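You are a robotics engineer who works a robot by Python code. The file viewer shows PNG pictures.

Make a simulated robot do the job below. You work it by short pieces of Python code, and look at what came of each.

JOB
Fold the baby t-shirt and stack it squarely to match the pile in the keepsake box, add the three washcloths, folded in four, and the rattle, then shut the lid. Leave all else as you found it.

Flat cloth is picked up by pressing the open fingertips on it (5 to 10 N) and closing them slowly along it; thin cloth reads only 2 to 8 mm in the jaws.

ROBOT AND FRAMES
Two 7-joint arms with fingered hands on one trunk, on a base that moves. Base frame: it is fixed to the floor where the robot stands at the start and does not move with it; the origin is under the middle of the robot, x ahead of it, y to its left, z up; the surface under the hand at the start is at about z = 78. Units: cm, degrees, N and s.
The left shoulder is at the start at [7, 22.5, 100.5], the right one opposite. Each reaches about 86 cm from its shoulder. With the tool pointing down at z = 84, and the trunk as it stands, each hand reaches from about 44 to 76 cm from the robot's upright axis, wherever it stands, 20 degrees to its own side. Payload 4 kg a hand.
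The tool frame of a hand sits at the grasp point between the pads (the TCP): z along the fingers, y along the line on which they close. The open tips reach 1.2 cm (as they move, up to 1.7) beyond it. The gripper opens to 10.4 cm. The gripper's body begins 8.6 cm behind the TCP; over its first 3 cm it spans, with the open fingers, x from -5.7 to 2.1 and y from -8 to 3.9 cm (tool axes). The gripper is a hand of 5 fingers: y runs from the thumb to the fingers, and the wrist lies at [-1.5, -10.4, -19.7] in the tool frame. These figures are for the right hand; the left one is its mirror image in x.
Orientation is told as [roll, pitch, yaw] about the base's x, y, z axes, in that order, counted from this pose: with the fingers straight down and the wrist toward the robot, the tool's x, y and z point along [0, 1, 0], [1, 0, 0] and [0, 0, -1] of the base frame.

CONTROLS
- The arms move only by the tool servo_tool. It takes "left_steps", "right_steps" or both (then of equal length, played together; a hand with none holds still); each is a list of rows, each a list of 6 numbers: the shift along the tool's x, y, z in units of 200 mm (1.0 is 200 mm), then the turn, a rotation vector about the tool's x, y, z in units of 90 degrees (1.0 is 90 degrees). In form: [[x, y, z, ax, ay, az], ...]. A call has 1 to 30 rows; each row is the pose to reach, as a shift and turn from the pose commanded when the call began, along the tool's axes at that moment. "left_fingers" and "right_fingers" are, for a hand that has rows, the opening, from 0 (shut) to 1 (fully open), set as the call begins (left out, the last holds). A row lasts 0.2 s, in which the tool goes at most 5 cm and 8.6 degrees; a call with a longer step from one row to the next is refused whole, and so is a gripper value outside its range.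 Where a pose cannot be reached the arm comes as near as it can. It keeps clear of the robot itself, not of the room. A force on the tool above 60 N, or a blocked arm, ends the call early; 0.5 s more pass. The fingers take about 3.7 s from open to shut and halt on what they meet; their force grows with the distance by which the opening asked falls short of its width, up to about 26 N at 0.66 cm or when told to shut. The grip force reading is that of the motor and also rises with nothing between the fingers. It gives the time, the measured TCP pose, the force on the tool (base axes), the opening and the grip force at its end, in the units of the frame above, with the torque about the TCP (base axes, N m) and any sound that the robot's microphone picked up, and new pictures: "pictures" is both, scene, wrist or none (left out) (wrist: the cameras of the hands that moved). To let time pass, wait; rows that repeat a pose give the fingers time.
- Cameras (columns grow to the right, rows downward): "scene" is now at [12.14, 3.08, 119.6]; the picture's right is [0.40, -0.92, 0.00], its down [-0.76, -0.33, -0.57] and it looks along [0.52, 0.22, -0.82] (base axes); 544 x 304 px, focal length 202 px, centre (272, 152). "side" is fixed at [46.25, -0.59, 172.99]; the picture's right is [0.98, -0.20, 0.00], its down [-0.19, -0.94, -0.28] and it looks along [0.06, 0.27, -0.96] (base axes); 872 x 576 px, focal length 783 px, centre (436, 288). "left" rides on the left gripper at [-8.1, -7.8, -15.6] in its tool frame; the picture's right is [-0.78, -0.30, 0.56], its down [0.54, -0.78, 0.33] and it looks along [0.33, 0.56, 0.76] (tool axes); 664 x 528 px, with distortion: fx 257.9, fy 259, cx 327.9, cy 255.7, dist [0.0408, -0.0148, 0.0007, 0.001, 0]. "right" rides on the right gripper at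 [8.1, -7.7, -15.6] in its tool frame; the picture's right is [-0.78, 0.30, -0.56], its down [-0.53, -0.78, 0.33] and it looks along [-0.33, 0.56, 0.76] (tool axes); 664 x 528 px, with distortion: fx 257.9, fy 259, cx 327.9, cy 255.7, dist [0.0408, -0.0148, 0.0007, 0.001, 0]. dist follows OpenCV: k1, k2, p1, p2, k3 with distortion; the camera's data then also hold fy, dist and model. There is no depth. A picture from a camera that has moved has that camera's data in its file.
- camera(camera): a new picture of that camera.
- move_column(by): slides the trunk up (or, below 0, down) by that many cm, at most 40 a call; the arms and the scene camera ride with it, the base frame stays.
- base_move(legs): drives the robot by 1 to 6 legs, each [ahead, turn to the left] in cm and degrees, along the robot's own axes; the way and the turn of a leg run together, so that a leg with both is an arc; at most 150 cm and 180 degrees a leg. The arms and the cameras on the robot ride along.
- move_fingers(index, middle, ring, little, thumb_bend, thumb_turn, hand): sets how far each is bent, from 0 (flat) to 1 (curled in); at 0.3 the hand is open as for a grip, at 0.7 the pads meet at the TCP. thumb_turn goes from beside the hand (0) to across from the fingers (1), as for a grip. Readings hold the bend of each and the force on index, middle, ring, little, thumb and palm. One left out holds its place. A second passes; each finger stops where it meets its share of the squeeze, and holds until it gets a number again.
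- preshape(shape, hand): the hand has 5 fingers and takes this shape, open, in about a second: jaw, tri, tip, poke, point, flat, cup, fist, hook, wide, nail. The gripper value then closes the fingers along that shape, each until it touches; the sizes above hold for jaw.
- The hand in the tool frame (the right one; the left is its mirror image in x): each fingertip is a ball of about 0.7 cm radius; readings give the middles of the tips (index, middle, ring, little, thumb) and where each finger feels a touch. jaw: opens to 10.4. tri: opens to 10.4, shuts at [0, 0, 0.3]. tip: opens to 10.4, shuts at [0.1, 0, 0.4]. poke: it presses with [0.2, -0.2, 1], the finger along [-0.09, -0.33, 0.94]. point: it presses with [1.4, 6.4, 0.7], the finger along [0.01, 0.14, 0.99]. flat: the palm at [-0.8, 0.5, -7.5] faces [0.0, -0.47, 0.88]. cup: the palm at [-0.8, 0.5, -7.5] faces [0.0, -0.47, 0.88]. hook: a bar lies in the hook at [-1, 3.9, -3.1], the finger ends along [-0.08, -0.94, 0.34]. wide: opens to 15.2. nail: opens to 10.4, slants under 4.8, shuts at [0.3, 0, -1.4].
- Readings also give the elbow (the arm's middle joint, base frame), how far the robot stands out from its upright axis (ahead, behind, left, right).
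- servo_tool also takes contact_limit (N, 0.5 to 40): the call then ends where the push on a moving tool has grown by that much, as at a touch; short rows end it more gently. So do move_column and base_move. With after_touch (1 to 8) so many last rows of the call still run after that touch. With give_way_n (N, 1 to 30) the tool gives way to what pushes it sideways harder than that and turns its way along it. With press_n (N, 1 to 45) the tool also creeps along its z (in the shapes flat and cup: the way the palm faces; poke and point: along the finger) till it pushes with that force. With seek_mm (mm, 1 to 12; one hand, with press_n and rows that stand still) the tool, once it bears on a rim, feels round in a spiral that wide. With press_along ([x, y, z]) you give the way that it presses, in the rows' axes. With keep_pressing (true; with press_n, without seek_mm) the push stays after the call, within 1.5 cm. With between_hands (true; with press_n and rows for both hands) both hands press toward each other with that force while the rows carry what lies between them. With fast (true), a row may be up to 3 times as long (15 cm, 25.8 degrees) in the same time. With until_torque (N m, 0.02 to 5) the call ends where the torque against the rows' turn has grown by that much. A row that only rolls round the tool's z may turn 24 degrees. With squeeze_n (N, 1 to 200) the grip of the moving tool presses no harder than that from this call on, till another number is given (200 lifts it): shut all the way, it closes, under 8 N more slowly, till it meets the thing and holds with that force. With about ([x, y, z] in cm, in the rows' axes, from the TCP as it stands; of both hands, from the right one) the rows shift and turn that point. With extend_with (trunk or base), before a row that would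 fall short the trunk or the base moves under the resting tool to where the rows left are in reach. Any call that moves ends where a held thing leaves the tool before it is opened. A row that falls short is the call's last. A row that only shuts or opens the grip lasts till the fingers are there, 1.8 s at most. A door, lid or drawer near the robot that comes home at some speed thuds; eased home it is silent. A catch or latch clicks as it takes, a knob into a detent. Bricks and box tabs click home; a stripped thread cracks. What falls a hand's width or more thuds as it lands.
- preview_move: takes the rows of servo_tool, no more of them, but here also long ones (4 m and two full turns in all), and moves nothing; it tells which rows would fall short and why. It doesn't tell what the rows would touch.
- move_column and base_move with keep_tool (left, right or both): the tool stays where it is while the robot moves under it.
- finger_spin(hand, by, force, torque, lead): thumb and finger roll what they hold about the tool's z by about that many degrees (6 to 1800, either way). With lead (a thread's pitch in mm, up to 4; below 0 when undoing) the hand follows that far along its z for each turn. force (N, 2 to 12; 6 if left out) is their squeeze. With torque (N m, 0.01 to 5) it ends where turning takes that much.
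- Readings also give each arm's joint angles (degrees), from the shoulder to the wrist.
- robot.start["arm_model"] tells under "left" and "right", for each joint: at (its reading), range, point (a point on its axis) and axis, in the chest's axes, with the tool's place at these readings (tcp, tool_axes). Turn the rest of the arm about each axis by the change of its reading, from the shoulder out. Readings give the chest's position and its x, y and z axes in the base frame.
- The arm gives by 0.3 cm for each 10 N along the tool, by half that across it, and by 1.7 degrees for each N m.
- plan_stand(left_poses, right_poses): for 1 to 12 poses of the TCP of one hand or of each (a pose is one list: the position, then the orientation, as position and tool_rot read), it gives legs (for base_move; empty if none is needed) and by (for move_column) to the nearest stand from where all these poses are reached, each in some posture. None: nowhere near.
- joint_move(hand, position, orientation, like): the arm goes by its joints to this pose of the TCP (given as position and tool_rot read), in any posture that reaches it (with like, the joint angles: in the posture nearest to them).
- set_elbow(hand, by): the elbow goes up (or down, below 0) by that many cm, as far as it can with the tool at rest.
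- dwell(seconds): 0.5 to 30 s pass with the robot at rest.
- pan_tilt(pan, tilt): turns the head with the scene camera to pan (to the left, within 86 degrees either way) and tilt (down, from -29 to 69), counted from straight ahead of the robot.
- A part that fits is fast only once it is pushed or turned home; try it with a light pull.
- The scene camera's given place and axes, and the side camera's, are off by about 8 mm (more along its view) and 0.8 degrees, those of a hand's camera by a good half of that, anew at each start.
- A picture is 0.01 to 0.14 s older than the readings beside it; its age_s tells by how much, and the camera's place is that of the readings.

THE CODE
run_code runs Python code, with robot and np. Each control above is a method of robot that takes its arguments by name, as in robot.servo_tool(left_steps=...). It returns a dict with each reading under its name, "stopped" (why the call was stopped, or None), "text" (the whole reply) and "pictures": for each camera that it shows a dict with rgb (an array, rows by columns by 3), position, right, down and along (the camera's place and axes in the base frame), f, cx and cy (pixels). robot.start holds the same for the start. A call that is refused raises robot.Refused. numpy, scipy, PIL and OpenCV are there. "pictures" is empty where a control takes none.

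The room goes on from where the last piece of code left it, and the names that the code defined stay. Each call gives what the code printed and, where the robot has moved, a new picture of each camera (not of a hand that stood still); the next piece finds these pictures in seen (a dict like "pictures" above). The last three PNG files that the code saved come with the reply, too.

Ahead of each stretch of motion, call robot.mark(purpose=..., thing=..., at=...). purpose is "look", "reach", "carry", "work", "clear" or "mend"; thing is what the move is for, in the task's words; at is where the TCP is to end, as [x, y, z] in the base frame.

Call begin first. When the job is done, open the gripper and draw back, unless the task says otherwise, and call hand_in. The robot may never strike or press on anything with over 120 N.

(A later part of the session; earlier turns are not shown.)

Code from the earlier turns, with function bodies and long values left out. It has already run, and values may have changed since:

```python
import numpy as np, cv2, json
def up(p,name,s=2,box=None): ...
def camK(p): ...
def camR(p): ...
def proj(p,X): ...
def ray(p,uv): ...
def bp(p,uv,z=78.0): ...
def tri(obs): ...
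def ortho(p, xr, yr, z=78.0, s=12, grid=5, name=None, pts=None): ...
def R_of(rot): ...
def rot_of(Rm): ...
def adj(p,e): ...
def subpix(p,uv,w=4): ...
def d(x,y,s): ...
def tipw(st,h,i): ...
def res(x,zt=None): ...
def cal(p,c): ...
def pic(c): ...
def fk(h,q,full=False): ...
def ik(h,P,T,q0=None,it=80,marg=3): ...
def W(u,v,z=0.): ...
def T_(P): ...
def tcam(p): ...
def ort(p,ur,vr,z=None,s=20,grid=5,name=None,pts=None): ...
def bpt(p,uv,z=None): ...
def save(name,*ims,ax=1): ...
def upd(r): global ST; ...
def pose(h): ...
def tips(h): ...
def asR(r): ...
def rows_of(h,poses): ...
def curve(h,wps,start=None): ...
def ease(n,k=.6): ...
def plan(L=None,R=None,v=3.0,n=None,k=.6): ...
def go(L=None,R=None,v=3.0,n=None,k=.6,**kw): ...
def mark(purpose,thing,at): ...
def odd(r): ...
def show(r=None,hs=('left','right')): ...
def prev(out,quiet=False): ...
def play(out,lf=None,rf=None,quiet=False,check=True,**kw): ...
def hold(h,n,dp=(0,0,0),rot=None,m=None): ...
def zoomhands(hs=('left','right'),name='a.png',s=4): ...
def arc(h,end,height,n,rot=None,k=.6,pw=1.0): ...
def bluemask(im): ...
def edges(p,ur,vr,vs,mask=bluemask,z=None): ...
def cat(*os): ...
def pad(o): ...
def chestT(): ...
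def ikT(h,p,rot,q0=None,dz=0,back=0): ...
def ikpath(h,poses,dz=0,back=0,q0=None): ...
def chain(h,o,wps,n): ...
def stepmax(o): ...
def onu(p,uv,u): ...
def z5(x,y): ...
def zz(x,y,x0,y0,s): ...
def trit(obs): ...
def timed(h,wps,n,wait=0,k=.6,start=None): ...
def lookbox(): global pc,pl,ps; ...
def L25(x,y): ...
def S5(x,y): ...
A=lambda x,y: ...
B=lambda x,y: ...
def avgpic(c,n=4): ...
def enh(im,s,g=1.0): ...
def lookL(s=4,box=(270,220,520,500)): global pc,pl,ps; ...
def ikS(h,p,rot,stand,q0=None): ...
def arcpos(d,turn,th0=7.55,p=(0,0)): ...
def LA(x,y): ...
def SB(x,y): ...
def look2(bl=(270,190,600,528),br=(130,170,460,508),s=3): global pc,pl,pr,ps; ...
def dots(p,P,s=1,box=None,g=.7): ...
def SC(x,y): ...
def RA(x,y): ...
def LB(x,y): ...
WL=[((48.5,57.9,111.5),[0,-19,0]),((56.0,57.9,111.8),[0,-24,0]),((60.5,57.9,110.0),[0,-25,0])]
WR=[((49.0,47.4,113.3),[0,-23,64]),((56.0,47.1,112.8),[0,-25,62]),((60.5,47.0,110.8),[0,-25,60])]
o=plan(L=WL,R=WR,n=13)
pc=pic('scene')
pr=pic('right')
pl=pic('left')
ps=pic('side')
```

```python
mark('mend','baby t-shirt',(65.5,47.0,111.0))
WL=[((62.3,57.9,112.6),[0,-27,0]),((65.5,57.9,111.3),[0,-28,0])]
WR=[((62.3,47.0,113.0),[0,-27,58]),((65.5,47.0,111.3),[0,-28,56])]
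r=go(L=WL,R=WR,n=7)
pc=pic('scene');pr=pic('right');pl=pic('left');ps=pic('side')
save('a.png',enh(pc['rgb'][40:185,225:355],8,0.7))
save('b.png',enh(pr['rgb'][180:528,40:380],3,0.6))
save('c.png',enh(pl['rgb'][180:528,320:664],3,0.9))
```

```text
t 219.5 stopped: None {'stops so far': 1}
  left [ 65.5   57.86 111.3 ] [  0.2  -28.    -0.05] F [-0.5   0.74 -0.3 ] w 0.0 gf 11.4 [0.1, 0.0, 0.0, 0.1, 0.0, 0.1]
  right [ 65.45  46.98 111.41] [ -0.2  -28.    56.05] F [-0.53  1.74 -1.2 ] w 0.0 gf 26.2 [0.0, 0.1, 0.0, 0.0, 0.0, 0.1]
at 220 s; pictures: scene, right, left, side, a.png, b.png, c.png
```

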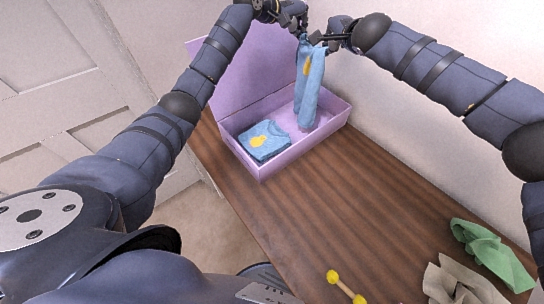

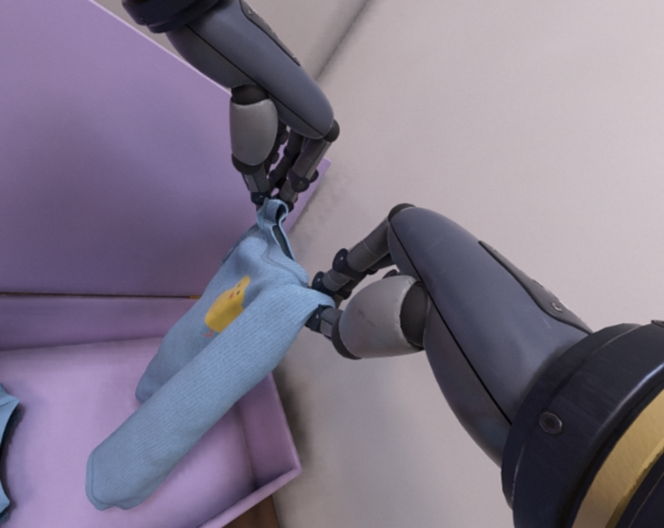

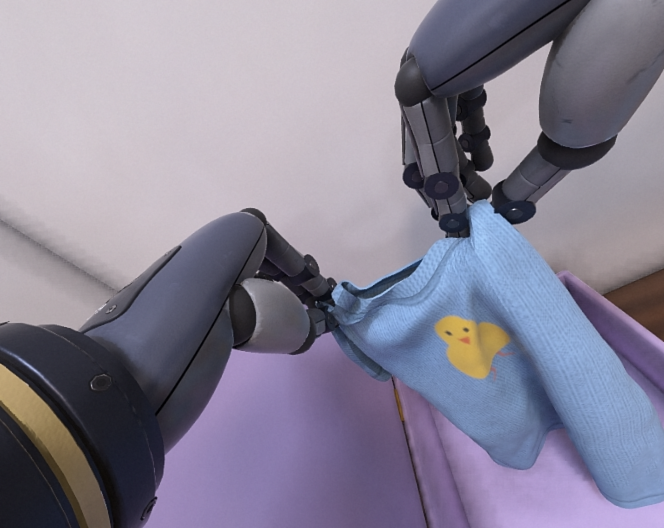

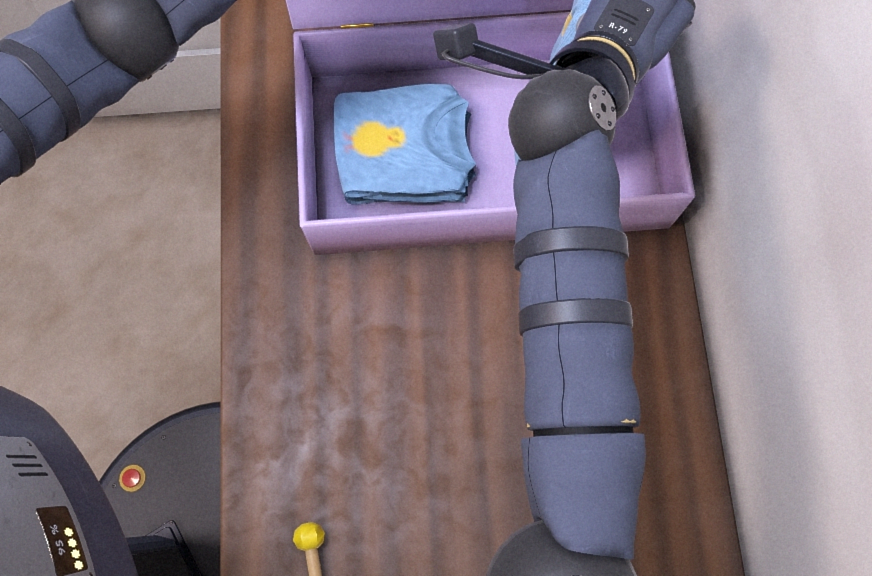

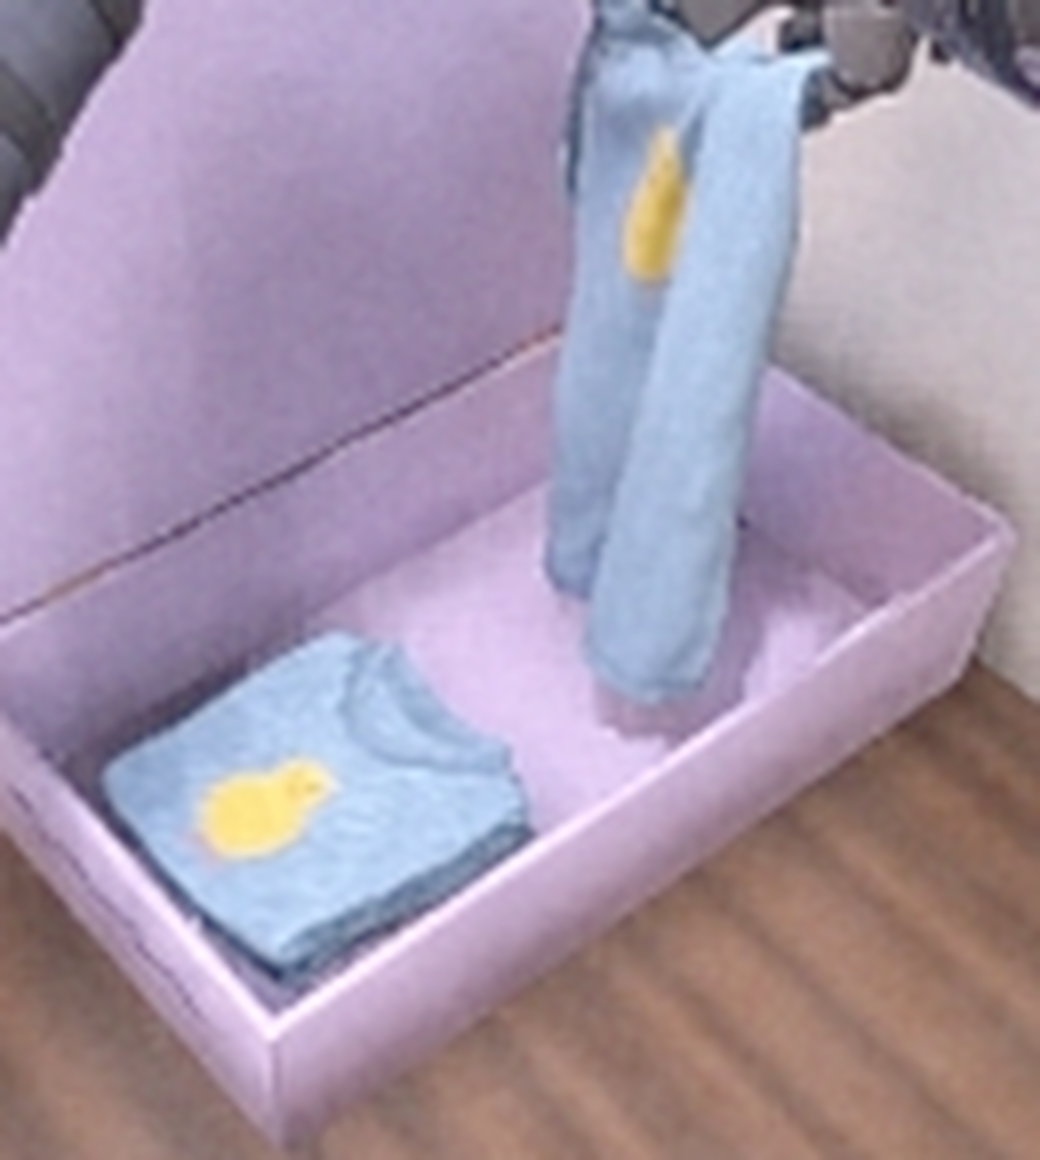

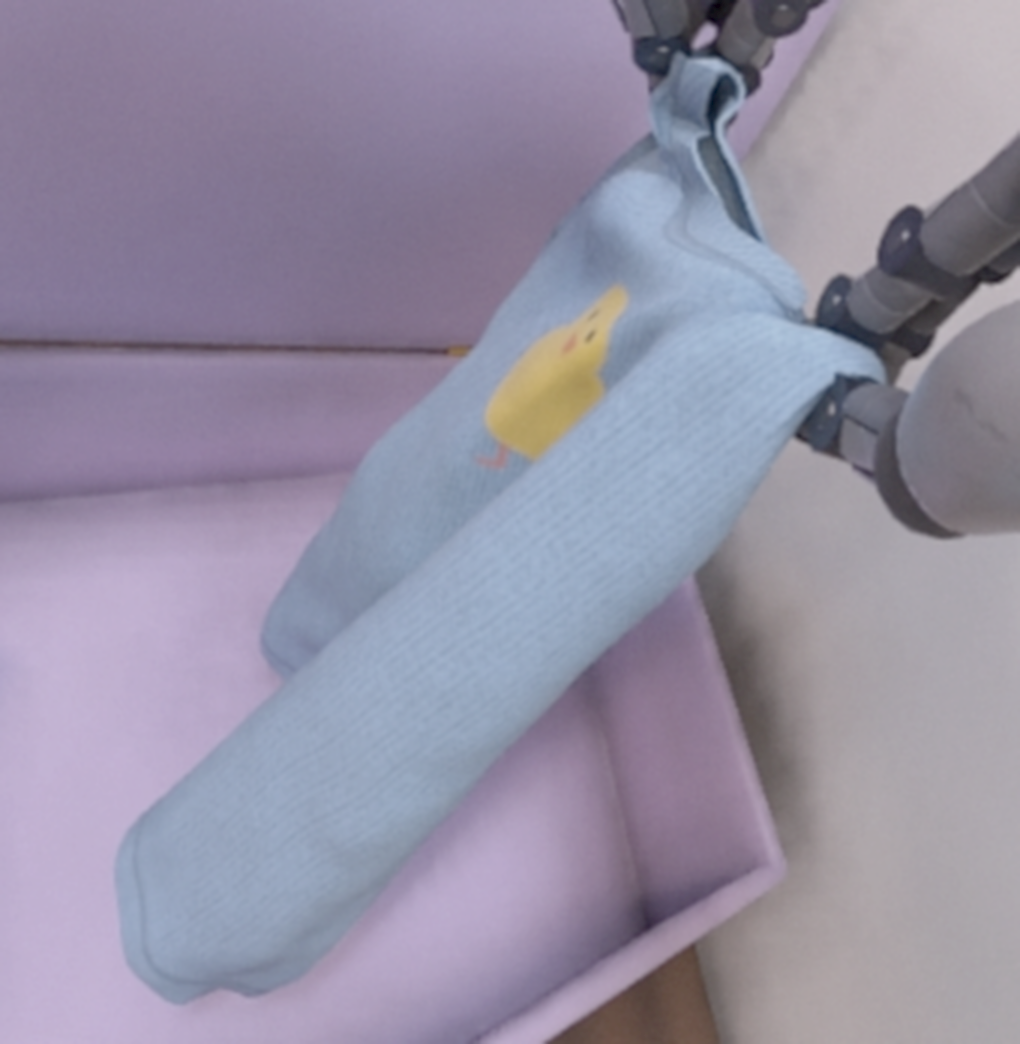

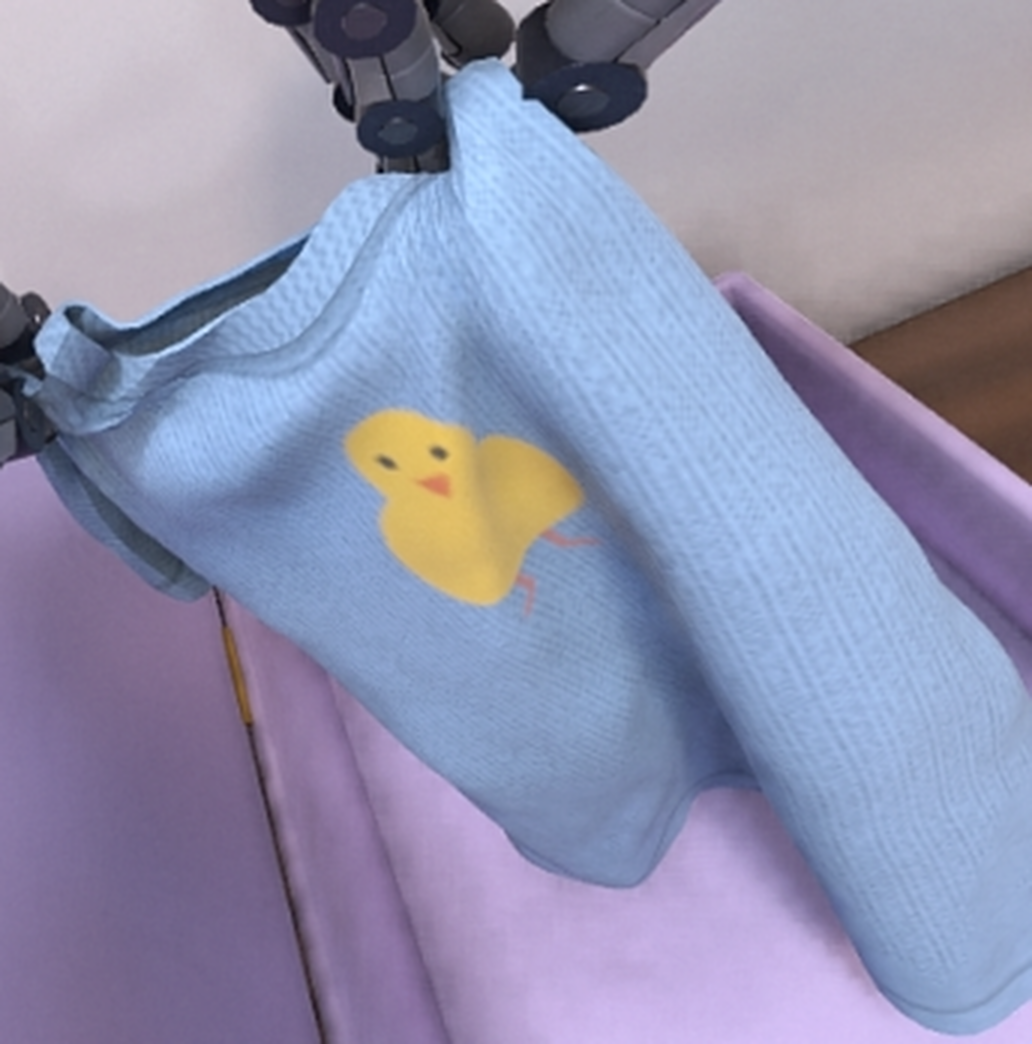

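```python
def SA(x,y): return (pc,zz(x,y,225,40,8))
def RB(x,y): return (pr,zz(x,y,40,180,3))
def LC(x,y): return (pl,zz(x,y,320,180,3))
print(trit([SA(650,700),RB(180,1002)]),trit([SA(700,690),RB(255,995)]),trit([RB(118,880),LC(950,1032)]),trit([RB(268,665),LC(630,888)]))
for nm,o_ in [('R',[RB(125,835),RB(118,900),RB(135,970),RB(180,1002),RB(225,990),RB(255,995),RB(300,975),RB(262,640),RB(285,680)]),('L',[LC(520,855),LC(630,888),LC(665,860),LC(700,795),LC(760,790),LC(885,1000),LC(950,1032),LC(1030,1000)])]:
    print(nm,[bpt(*x,81.0)[:2].round(1).tolist() for x in o_])
```

```text
(array([59.01, 43.98, 84.43]), [[0.5, 0.0], [-2.0, -1.3]]) (array([60.99, 43.08, 84.58]), [[-0.3, -0.0], [1.2, 0.6]]) (array([59.09, 49.14, 76.38]), [[-0.0, -0.0], [-0.0, -0.0]]) (array([64.45, 55.99, 75.16]), [[2.3, -0.8], [1.6, 2.8]])
R [[58.4, 49.4], [58.3, 47.6], [58.8, 45.5], [59.9, 44.2], [61.1, 44.0], [61.9, 43.5], [63.1, 43.5], [62.4, 55.0], [63.1, 53.2]]
L [[64.7, 58.3], [63.0, 55.2], [63.5, 53.7], [65.0, 51.6], [64.7, 49.8], [59.2, 50.2], [58.3, 49.2], [58.5, 47.0]]
at 220 s; pictures: none, as the robot has not moved
```

```python
mark('mend','baby t-shirt',(65.0,46.6,110.6))
o=plan(L=[((65.0,57.9,110.8),[0,-28,0])],R=[((65.0,46.6,110.6),[0,-78,88])],n=9)
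q,e,pts=ikpath('right',o['right']); print(q.round(0),e,pts[3].round(0),pts[5].round(0))
r=play(o)
def look3():
    global pc,pr,pl,ps
    pc=pic('scene');pr=pic('right');pl=pic('left');ps=pic('side')
    save('a.png',enh(pc['rgb'][40:185,225:355],8,0.7))
    save('b.png',enh(ps['rgb'][0:240,310:680],4,0.8))
    save('c.png',enh(pl['rgb'][180:528,320:664],3,0.9))
look3()
```

```text
[ 59.   2. -54.  44.   1.  38.  50.] 0.019254522849273602 [ 49.  -1. 107.] [ 66.  25. 104.]
t 223.2 stopped: None {'stops so far': 1}
  left [ 65.    57.98 110.85] [  0.2  -28.     0.05] F [0.89 0.92 0.9 ] w 0.0 gf 12.0 [0.0, 0.0, 0.0, 0.1, 0.0, 0.0]
  right [ 65.05  46.7  110.55] [ -0.2  -78.3   88.35] F [-1.29  0.64 -0.6 ] w 0.0 gf 26.0 [0.0, 0.1, 0.0, 0.0, 0.0, 0.1]
at 224 s; pictures: scene, right, left, side, a.png, b.png, c.png
```

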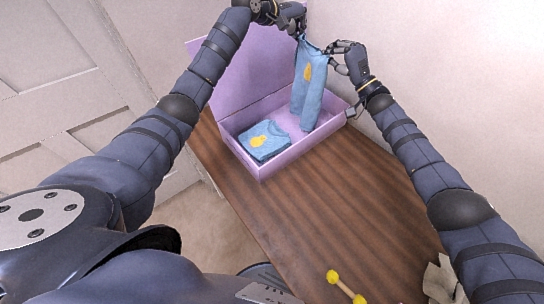

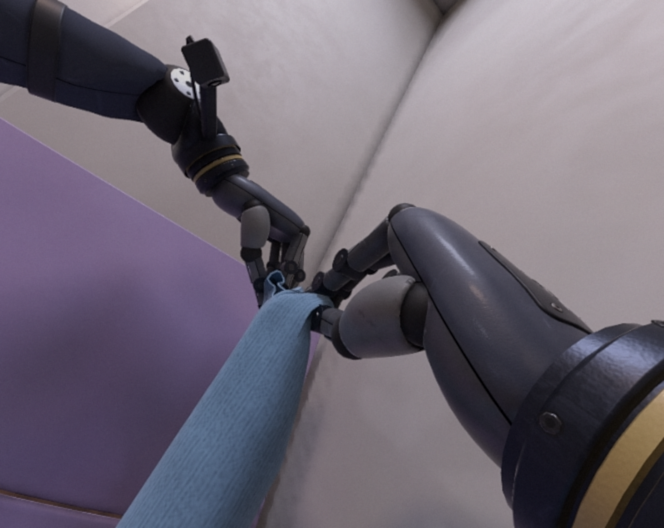

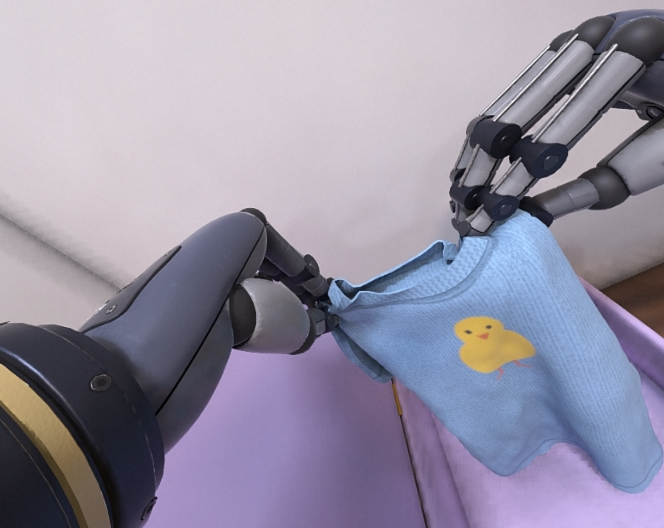

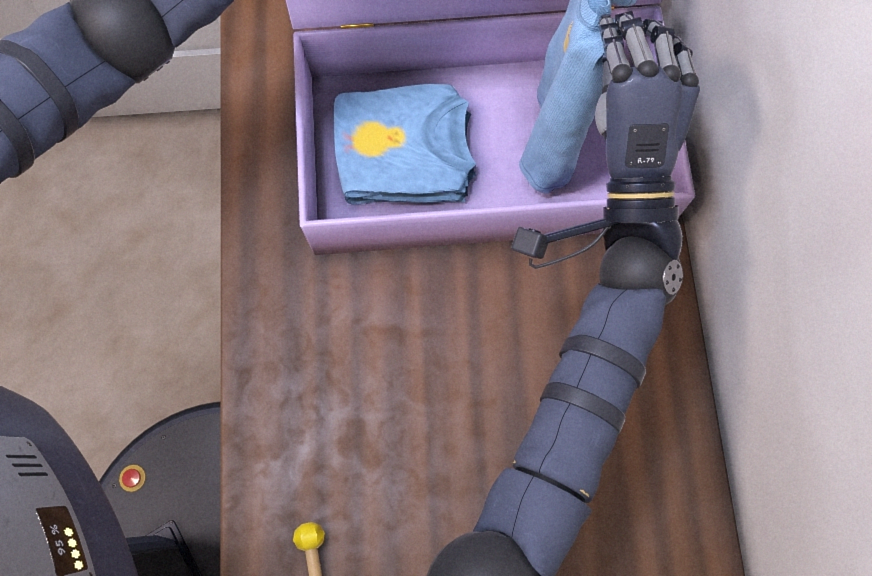

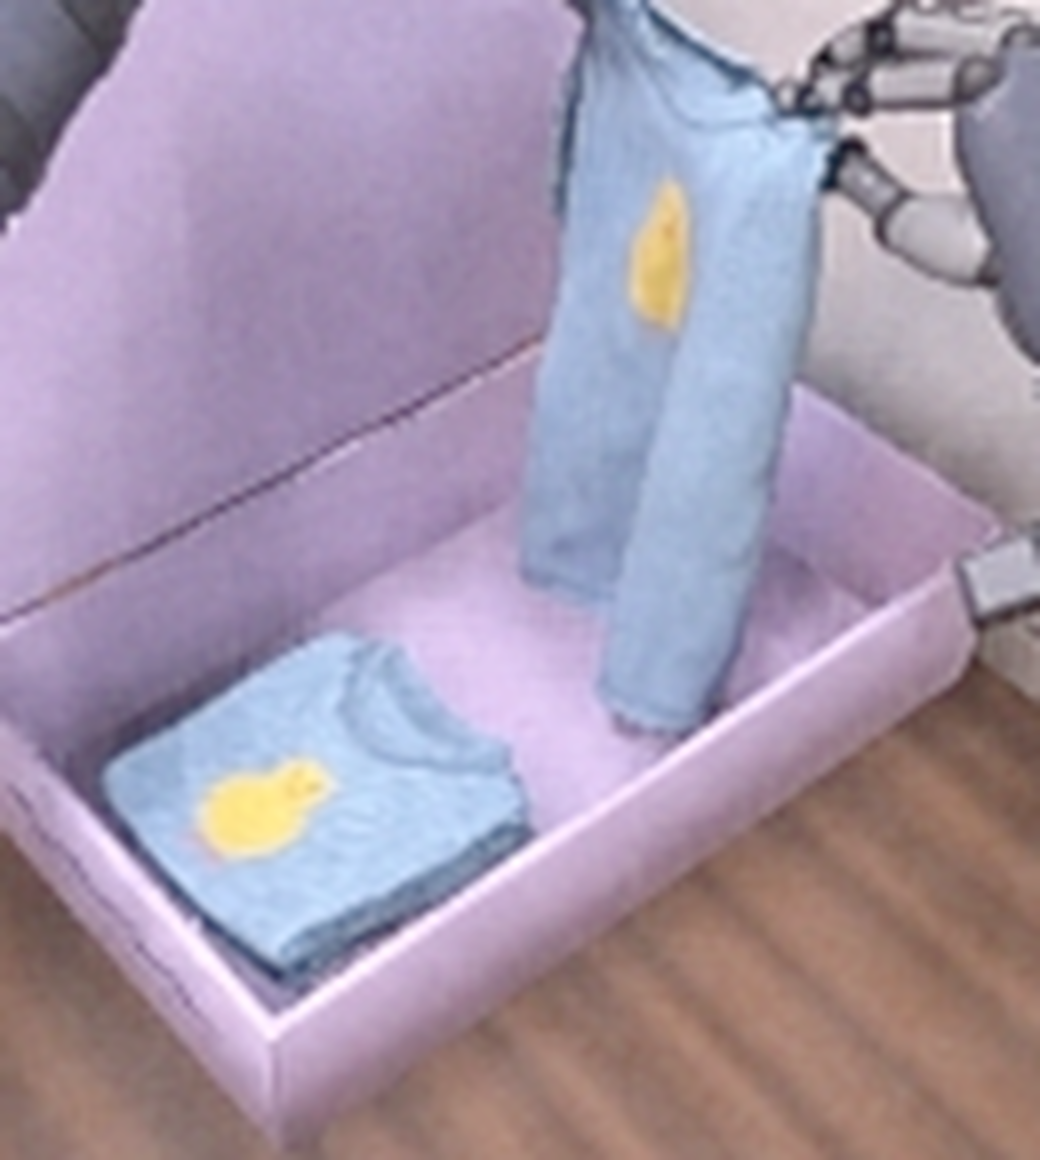

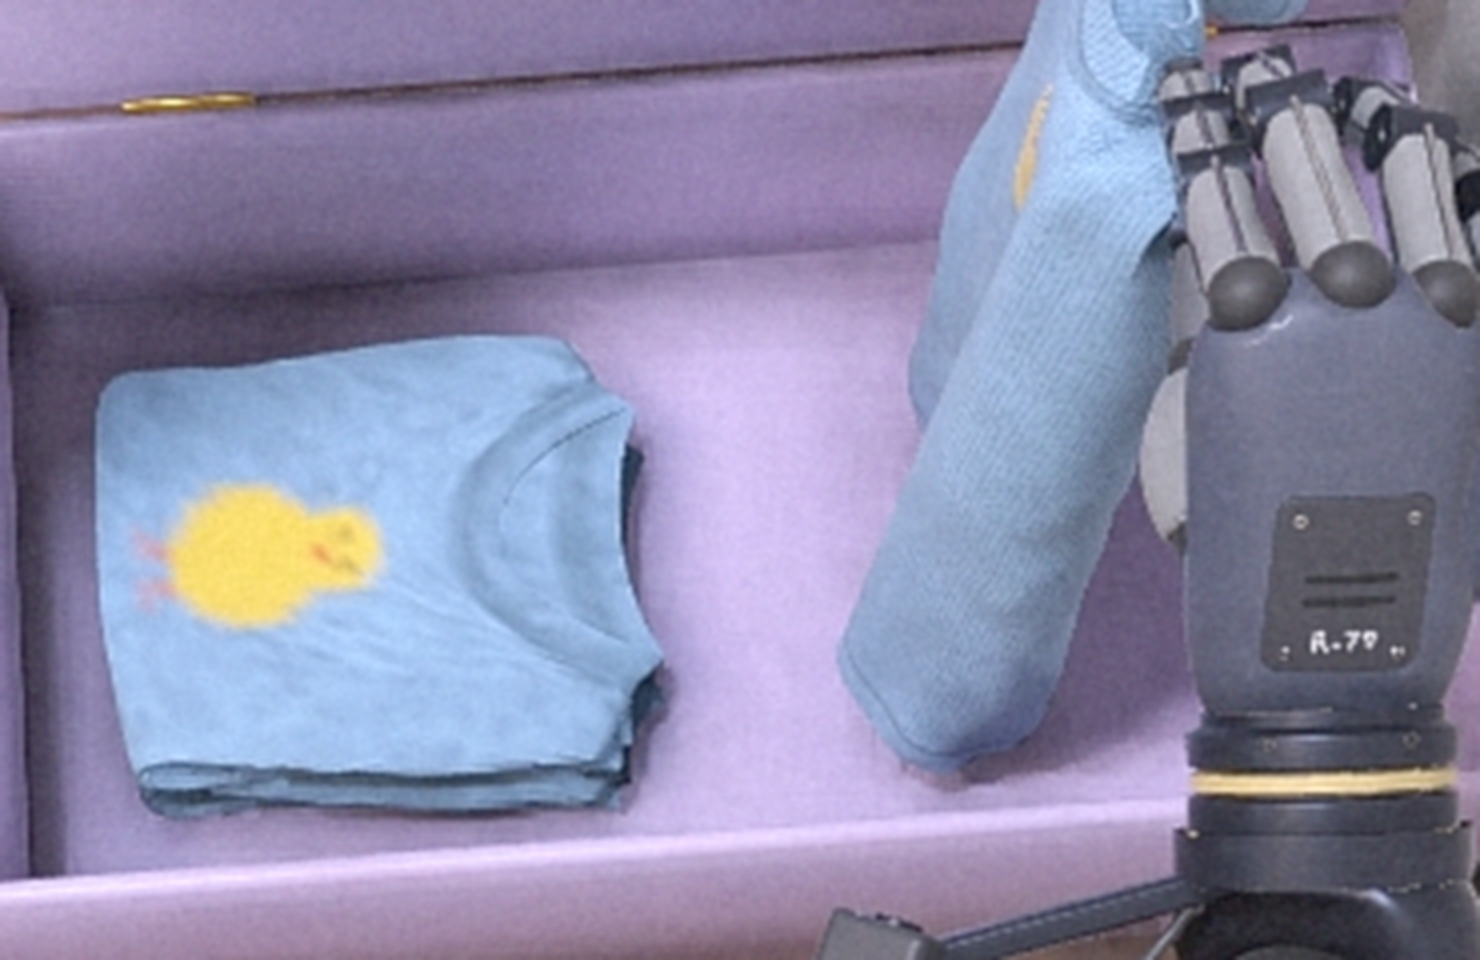

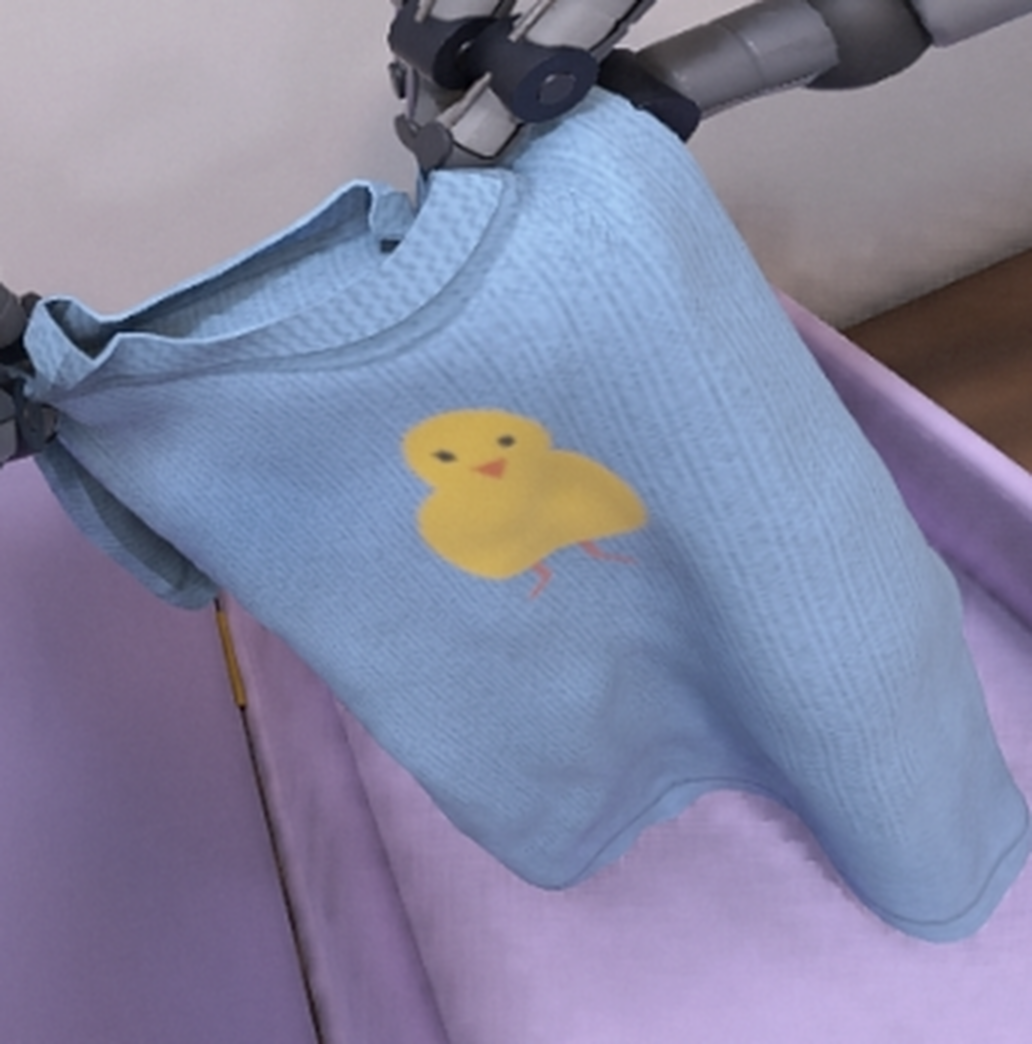

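```python
mark('work','baby t-shirt',(46.0,46.9,98.0))
WL=[((61.5,57.9,107.8),[0,-25,0]),((55.0,58.0,102.5),[0,-20,0]),((46.0,58.1,98.2),[0,-12,0])]
WR=[((61.5,46.7,107.7),[0,-77,88]),((55.0,46.8,102.3),[0,-74,87]),((46.0,46.9,98.0),[0,-70,85])]
o=plan(L=WL,R=WR,n=12)
q,e,pts=ikpath('right',o['right']); print(q.round(0),e,pts[3].round(0),pts[5].round(0))
r=play(o)
look3()
ort(ps,(40,75),(38,66),z=80.0,s=30,name='c.png')
```

```text
[ 30.   1. -53.  76.  -1.  15.  27.] 0.048201835351566094 [39. -5. 95.] [46. 25. 95.]
t 226.7 stopped: None {'stops so far': 1}
  left [46.02 58.05 98.17] [ -0.3  -12.    -0.05] F [ 0.61  1.49 -1.7 ] w 0.0 gf 11.7 [0.0, 0.0, 0.0, 0.1, 0.1, 0.1]
  right [46.01 46.89 98.03] [  0.6  -69.9   84.45] F [-0.79  0.6  -2.7 ] w 0.0 gf 26.6 [0.1, 0.0, 0.0, 0.1, 0.0, 0.0]
at 227 s; pictures: scene, right, left, side, a.png, b.png, c.png
```

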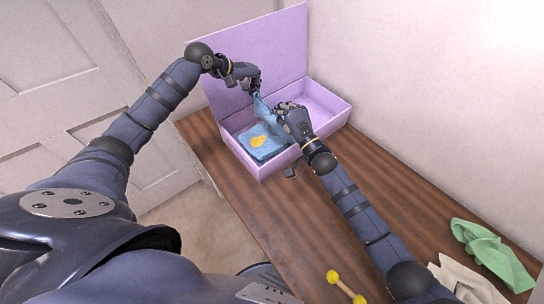

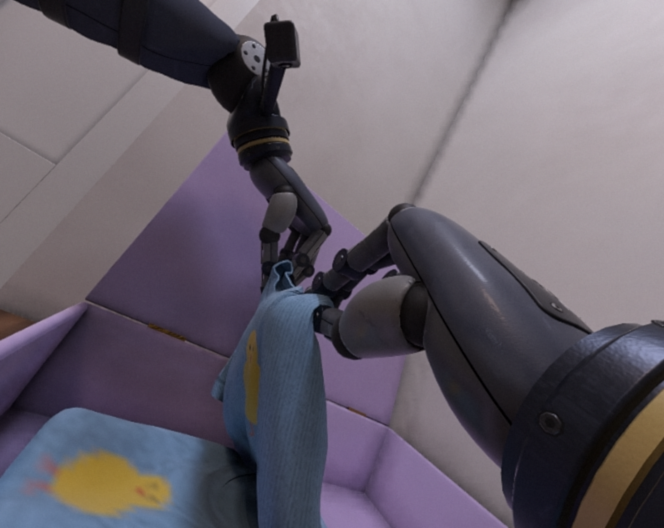

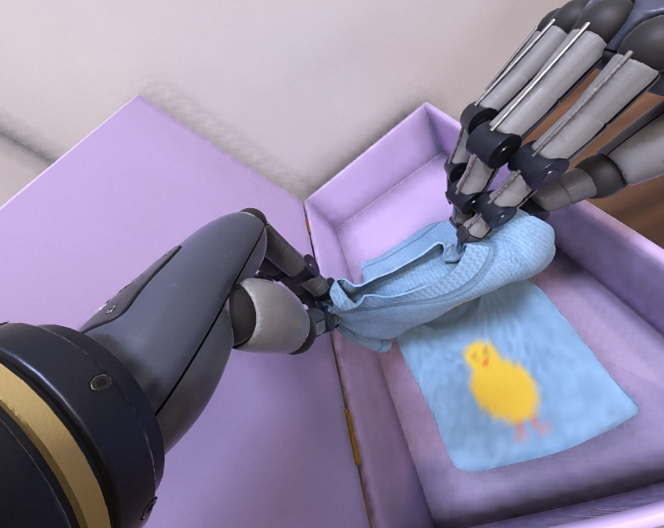

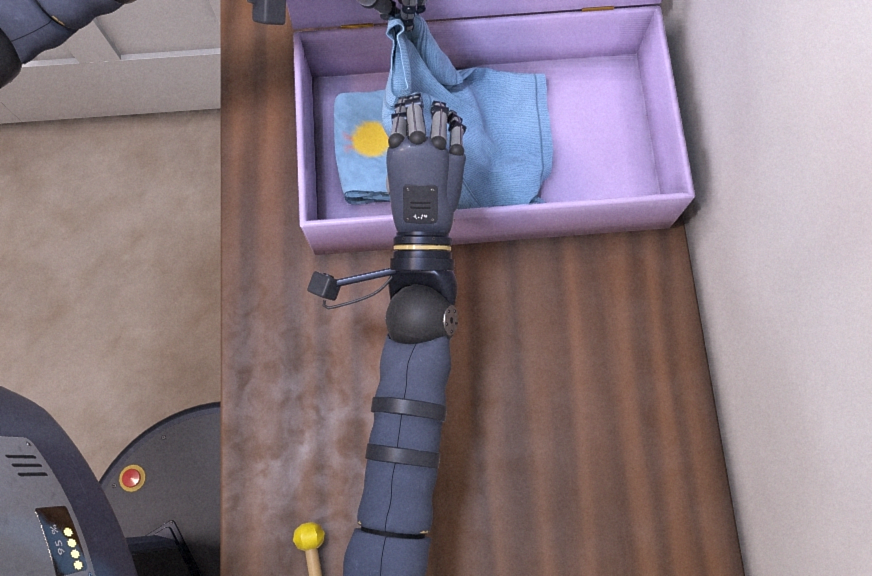

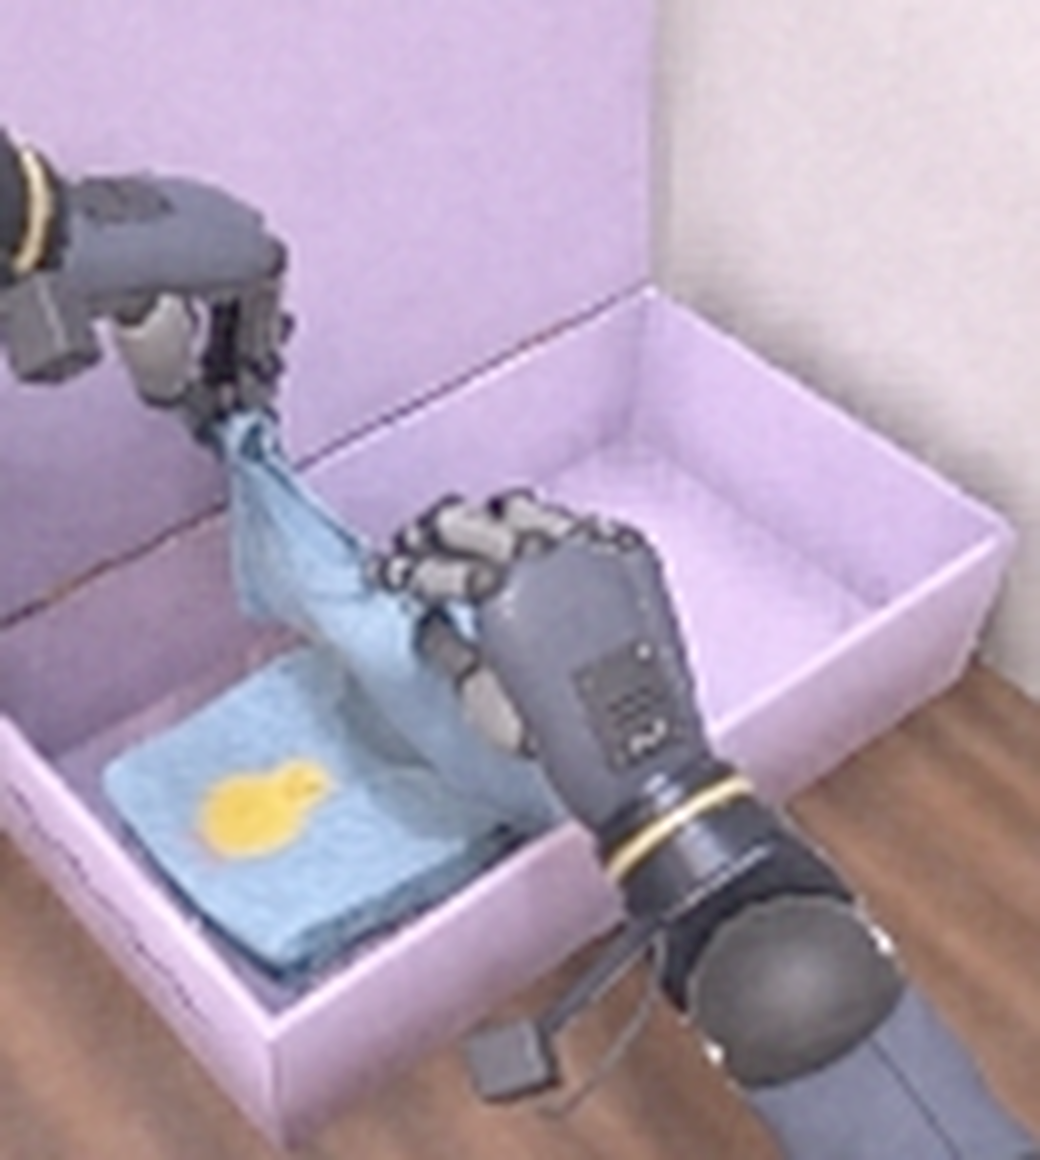

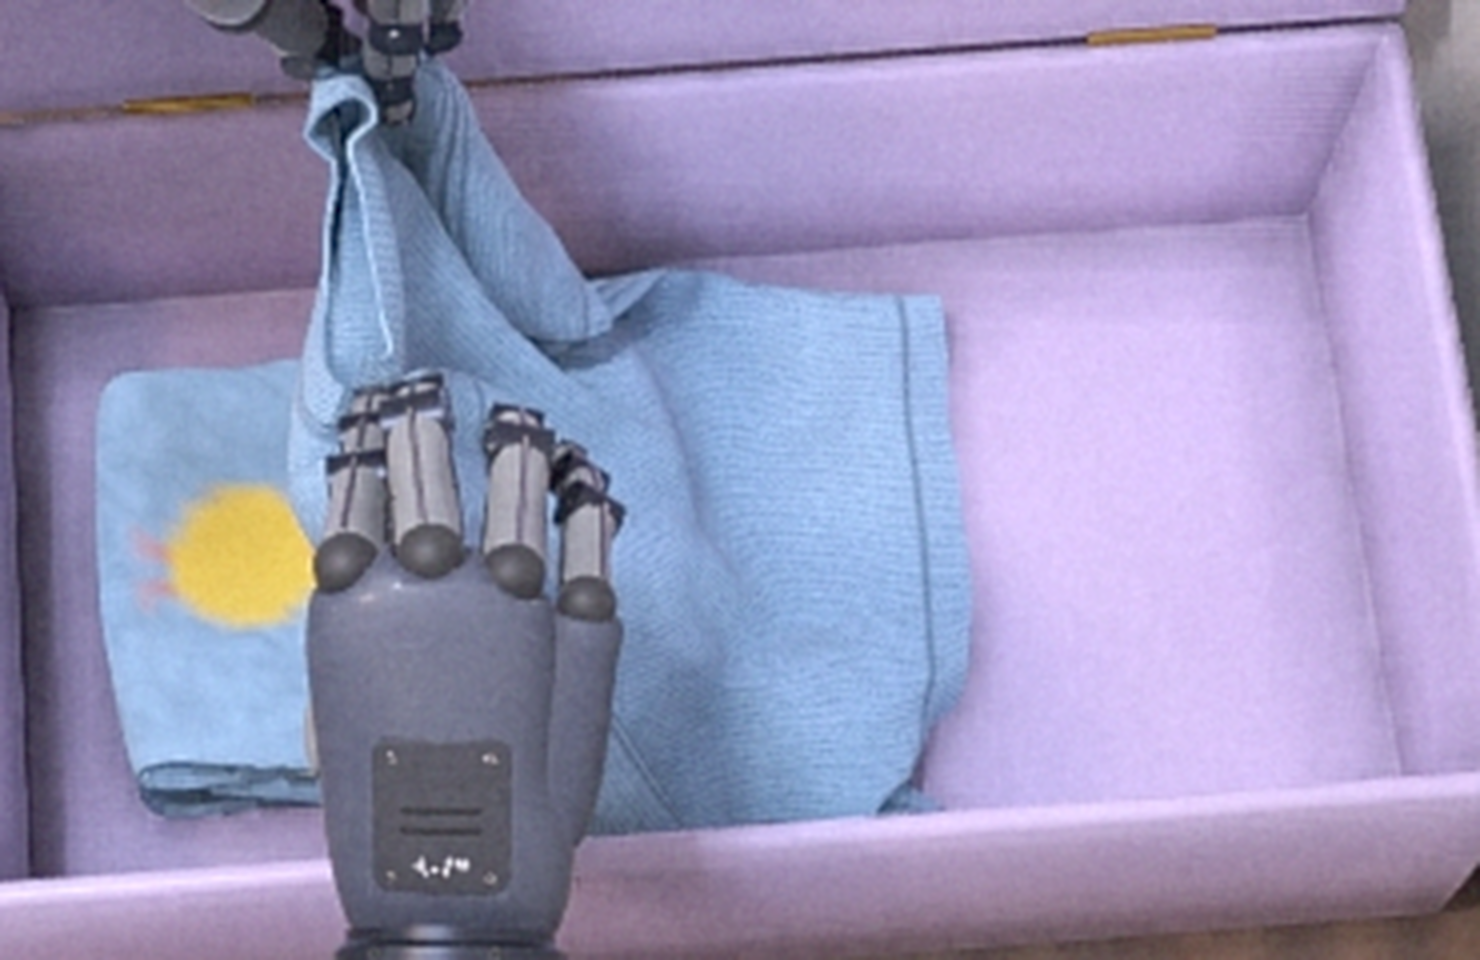

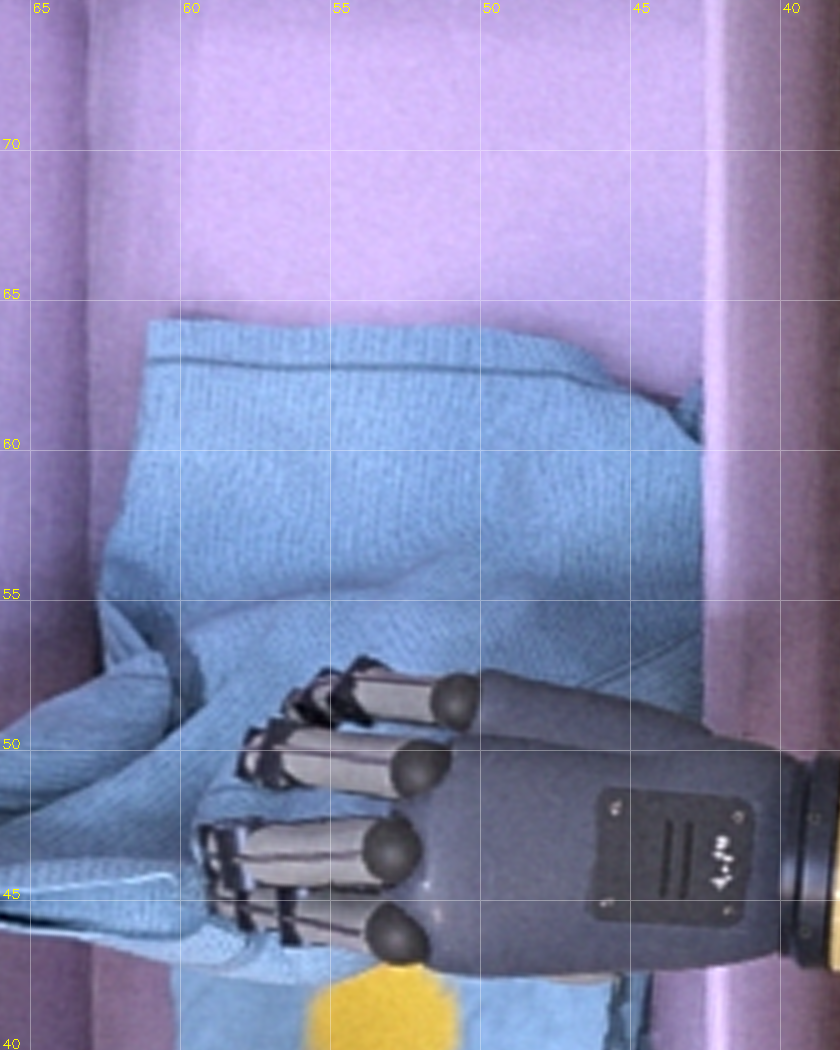

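```python
def pair(pts,dv=11.2,dz=0.0):
    return [((p[0],p[1],p[2]),a) for p,a,b in pts],[((p[0],p[1]-dv,p[2]+dz),b) for p,a,b in pts]
pts=[((54,58,106.5),[0,-22,0],[0,-70,84]),((61,57.5,116),[0,-32,0],[0,-70,82]),((63.5,52,121),[0,-38,0],[0,-70,80]),((67.5,35,121),[0,-38,0],[0,-68,76]),((71,23.5,115.5),[0,-36,0],[0,-66,72]),((71.5,21.7,109.5),[0,-34,0],[0,-65,70])]
WL,WR=pair(pts)
o1=plan(L=WL,R=WR,v=3.2); print(len(o1['left'])); prev(o1)
for h in o1:
    q=None
    for i in range(0,len(o1[h]),4):
        q,e,P_=ikpath(h,o1[h][max(0,i-3):i+1],q0=q); print(h,i,q.round(0),round(e,2),P_[3].round(0),P_[5].round(0))
    q,e,P_=ikpath(h,o1[h][-3:],q0=q)
    if h=='left': seq=[((60,21.7,97),[0,-32,0]),((45,21.7,86.5),[0,-28,0]),((38,21.7,81),[0,-25,0])]
    else: seq=[((60,10.5,97),[0,-55,70]),((45,10.5,86.5),[0,-35,68])]
    for p_,r_ in seq:
        q,e,P_=ikT(h,p_,r_,q); print('  lay',q.round(0),round(e,2),P_[3].round(0),P_[5].round(0))
```

```text
22
every row is in reach
left 0 [ 35.  49. -20.  96.  65. -62.  -9.] 0.03 [  4.  53. 105.] [ 32.  60. 116.]
left 4 [ 46.  41. -22.  89.  62. -62. -10.] 0.05 [ 10.  53. 107.] [ 37.  59. 121.]
left 8 [ 61.  31. -23.  80.  58. -58.  -9.] 0.0 [ 18.  52. 110.] [ 42.  58. 129.]
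left 12 [ 62.  20. -30.  92.  37. -61.  12.] 0.0 [ 23.  47. 109.] [ 46.  43. 130.]
left 16 [ 62.   4. -40.  91.  18. -65.  26.] 0.0 [ 29.  40. 108.] [ 50.  29. 128.]
left 20 [ 56.  -2. -46.  87.   9. -61.  30.] 0.0 [ 28.  36. 105.] [ 52.  23. 122.]
  lay [ 32.  11. -51. 108.  -3. -58.  36.] 0.02 [17. 38. 96.] [ 41.  23. 108.]
  lay [  7.  27. -54. 124. -18. -52.  43.] 0.02 [ 1. 40. 93.] [27. 23. 99.]
  lay [ -5.  33. -53. 125. -27. -45.  49.] 0.05 [-6. 39. 94.] [20. 23. 94.]
right 0 [ 32.   2. -53.  76.  -1.  14.  29.] 0.03 [39. -5. 95.] [47. 25. 96.]
right 4 [ 45.   6. -55.  76.   3.  10.  37.] 0.05 [ 46.  -5. 100.] [ 53.  25. 103.]
right 8 [ 63.  13. -59.  75.  10.   5.  48.] 0.01 [ 52.  -6. 109.] [ 60.  23. 115.]
right 12 [ 62.  39. -58.  96.  16.   1.  54.] 0.01 [ 54. -20. 111.] [ 63.   8. 118.]
right 16 [ 55.  61. -54. 103.  19.  12.  57.] 0.01 [ 50. -33. 113.] [ 65.  -6. 117.]
right 20 [ 39.  64. -46. 100.  22.  20.  49.] 0.01 [ 46. -35. 111.] [ 65. -11. 110.]
  lay [  6.  60. -33. 114.  26.  12.  26.] 0.02 [ 40. -38. 106.] [ 54. -11. 100.]
  lay [-20.  44. -26. 130.  17. -17.  10.] 0.0 [ 28. -37.  99.] [39. -8. 97.]
at 227 s; pictures: scene, side
```

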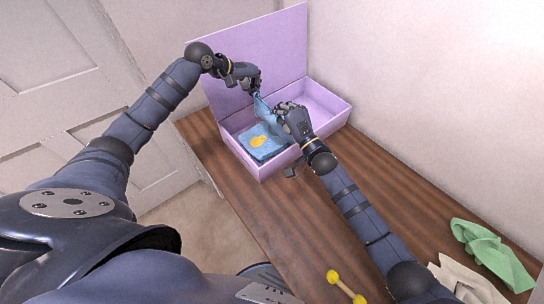

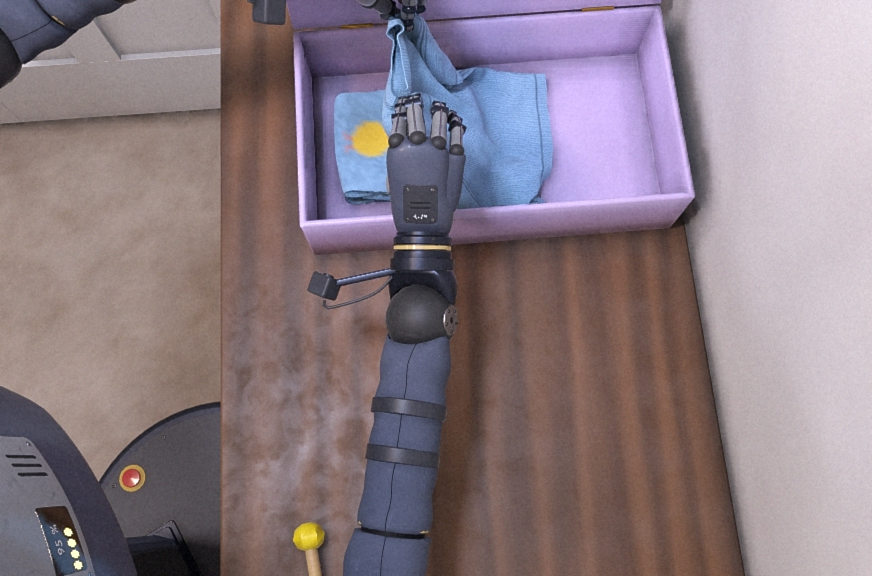

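```python
mark('mend','baby t-shirt',(71.5,10.5,109.5))
r=play(o1)
pc=pic('scene');pr=pic('right');pl=pic('left');ps=pic('side')
save('a.png',enh(pc['rgb'][40:240,300:500],6,0.8))
save('b.png',enh(ps['rgb'][200:576,500:800],3,0.8))
```

```text
t 232.0 stopped: None {'stops so far': 1}
  left [ 71.5  21.7 109.5] [  0.3  -34.2   -0.05] F [0.36 0.35 0.3 ] w 0.0 gf 11.8 [0.1, 0.0, 0.1, 0.0, 0.0, 0.1]
  right [ 71.36  10.36 109.58] [ -0.6  -64.8   70.45] F [-2.01  1.45 -1.8 ] w 0.0 gf 25.5 [0.0, 0.1, 0.0, 0.0, 0.0, 0.1]
at 233 s; pictures: scene, right, left, side, a.png, b.png
```

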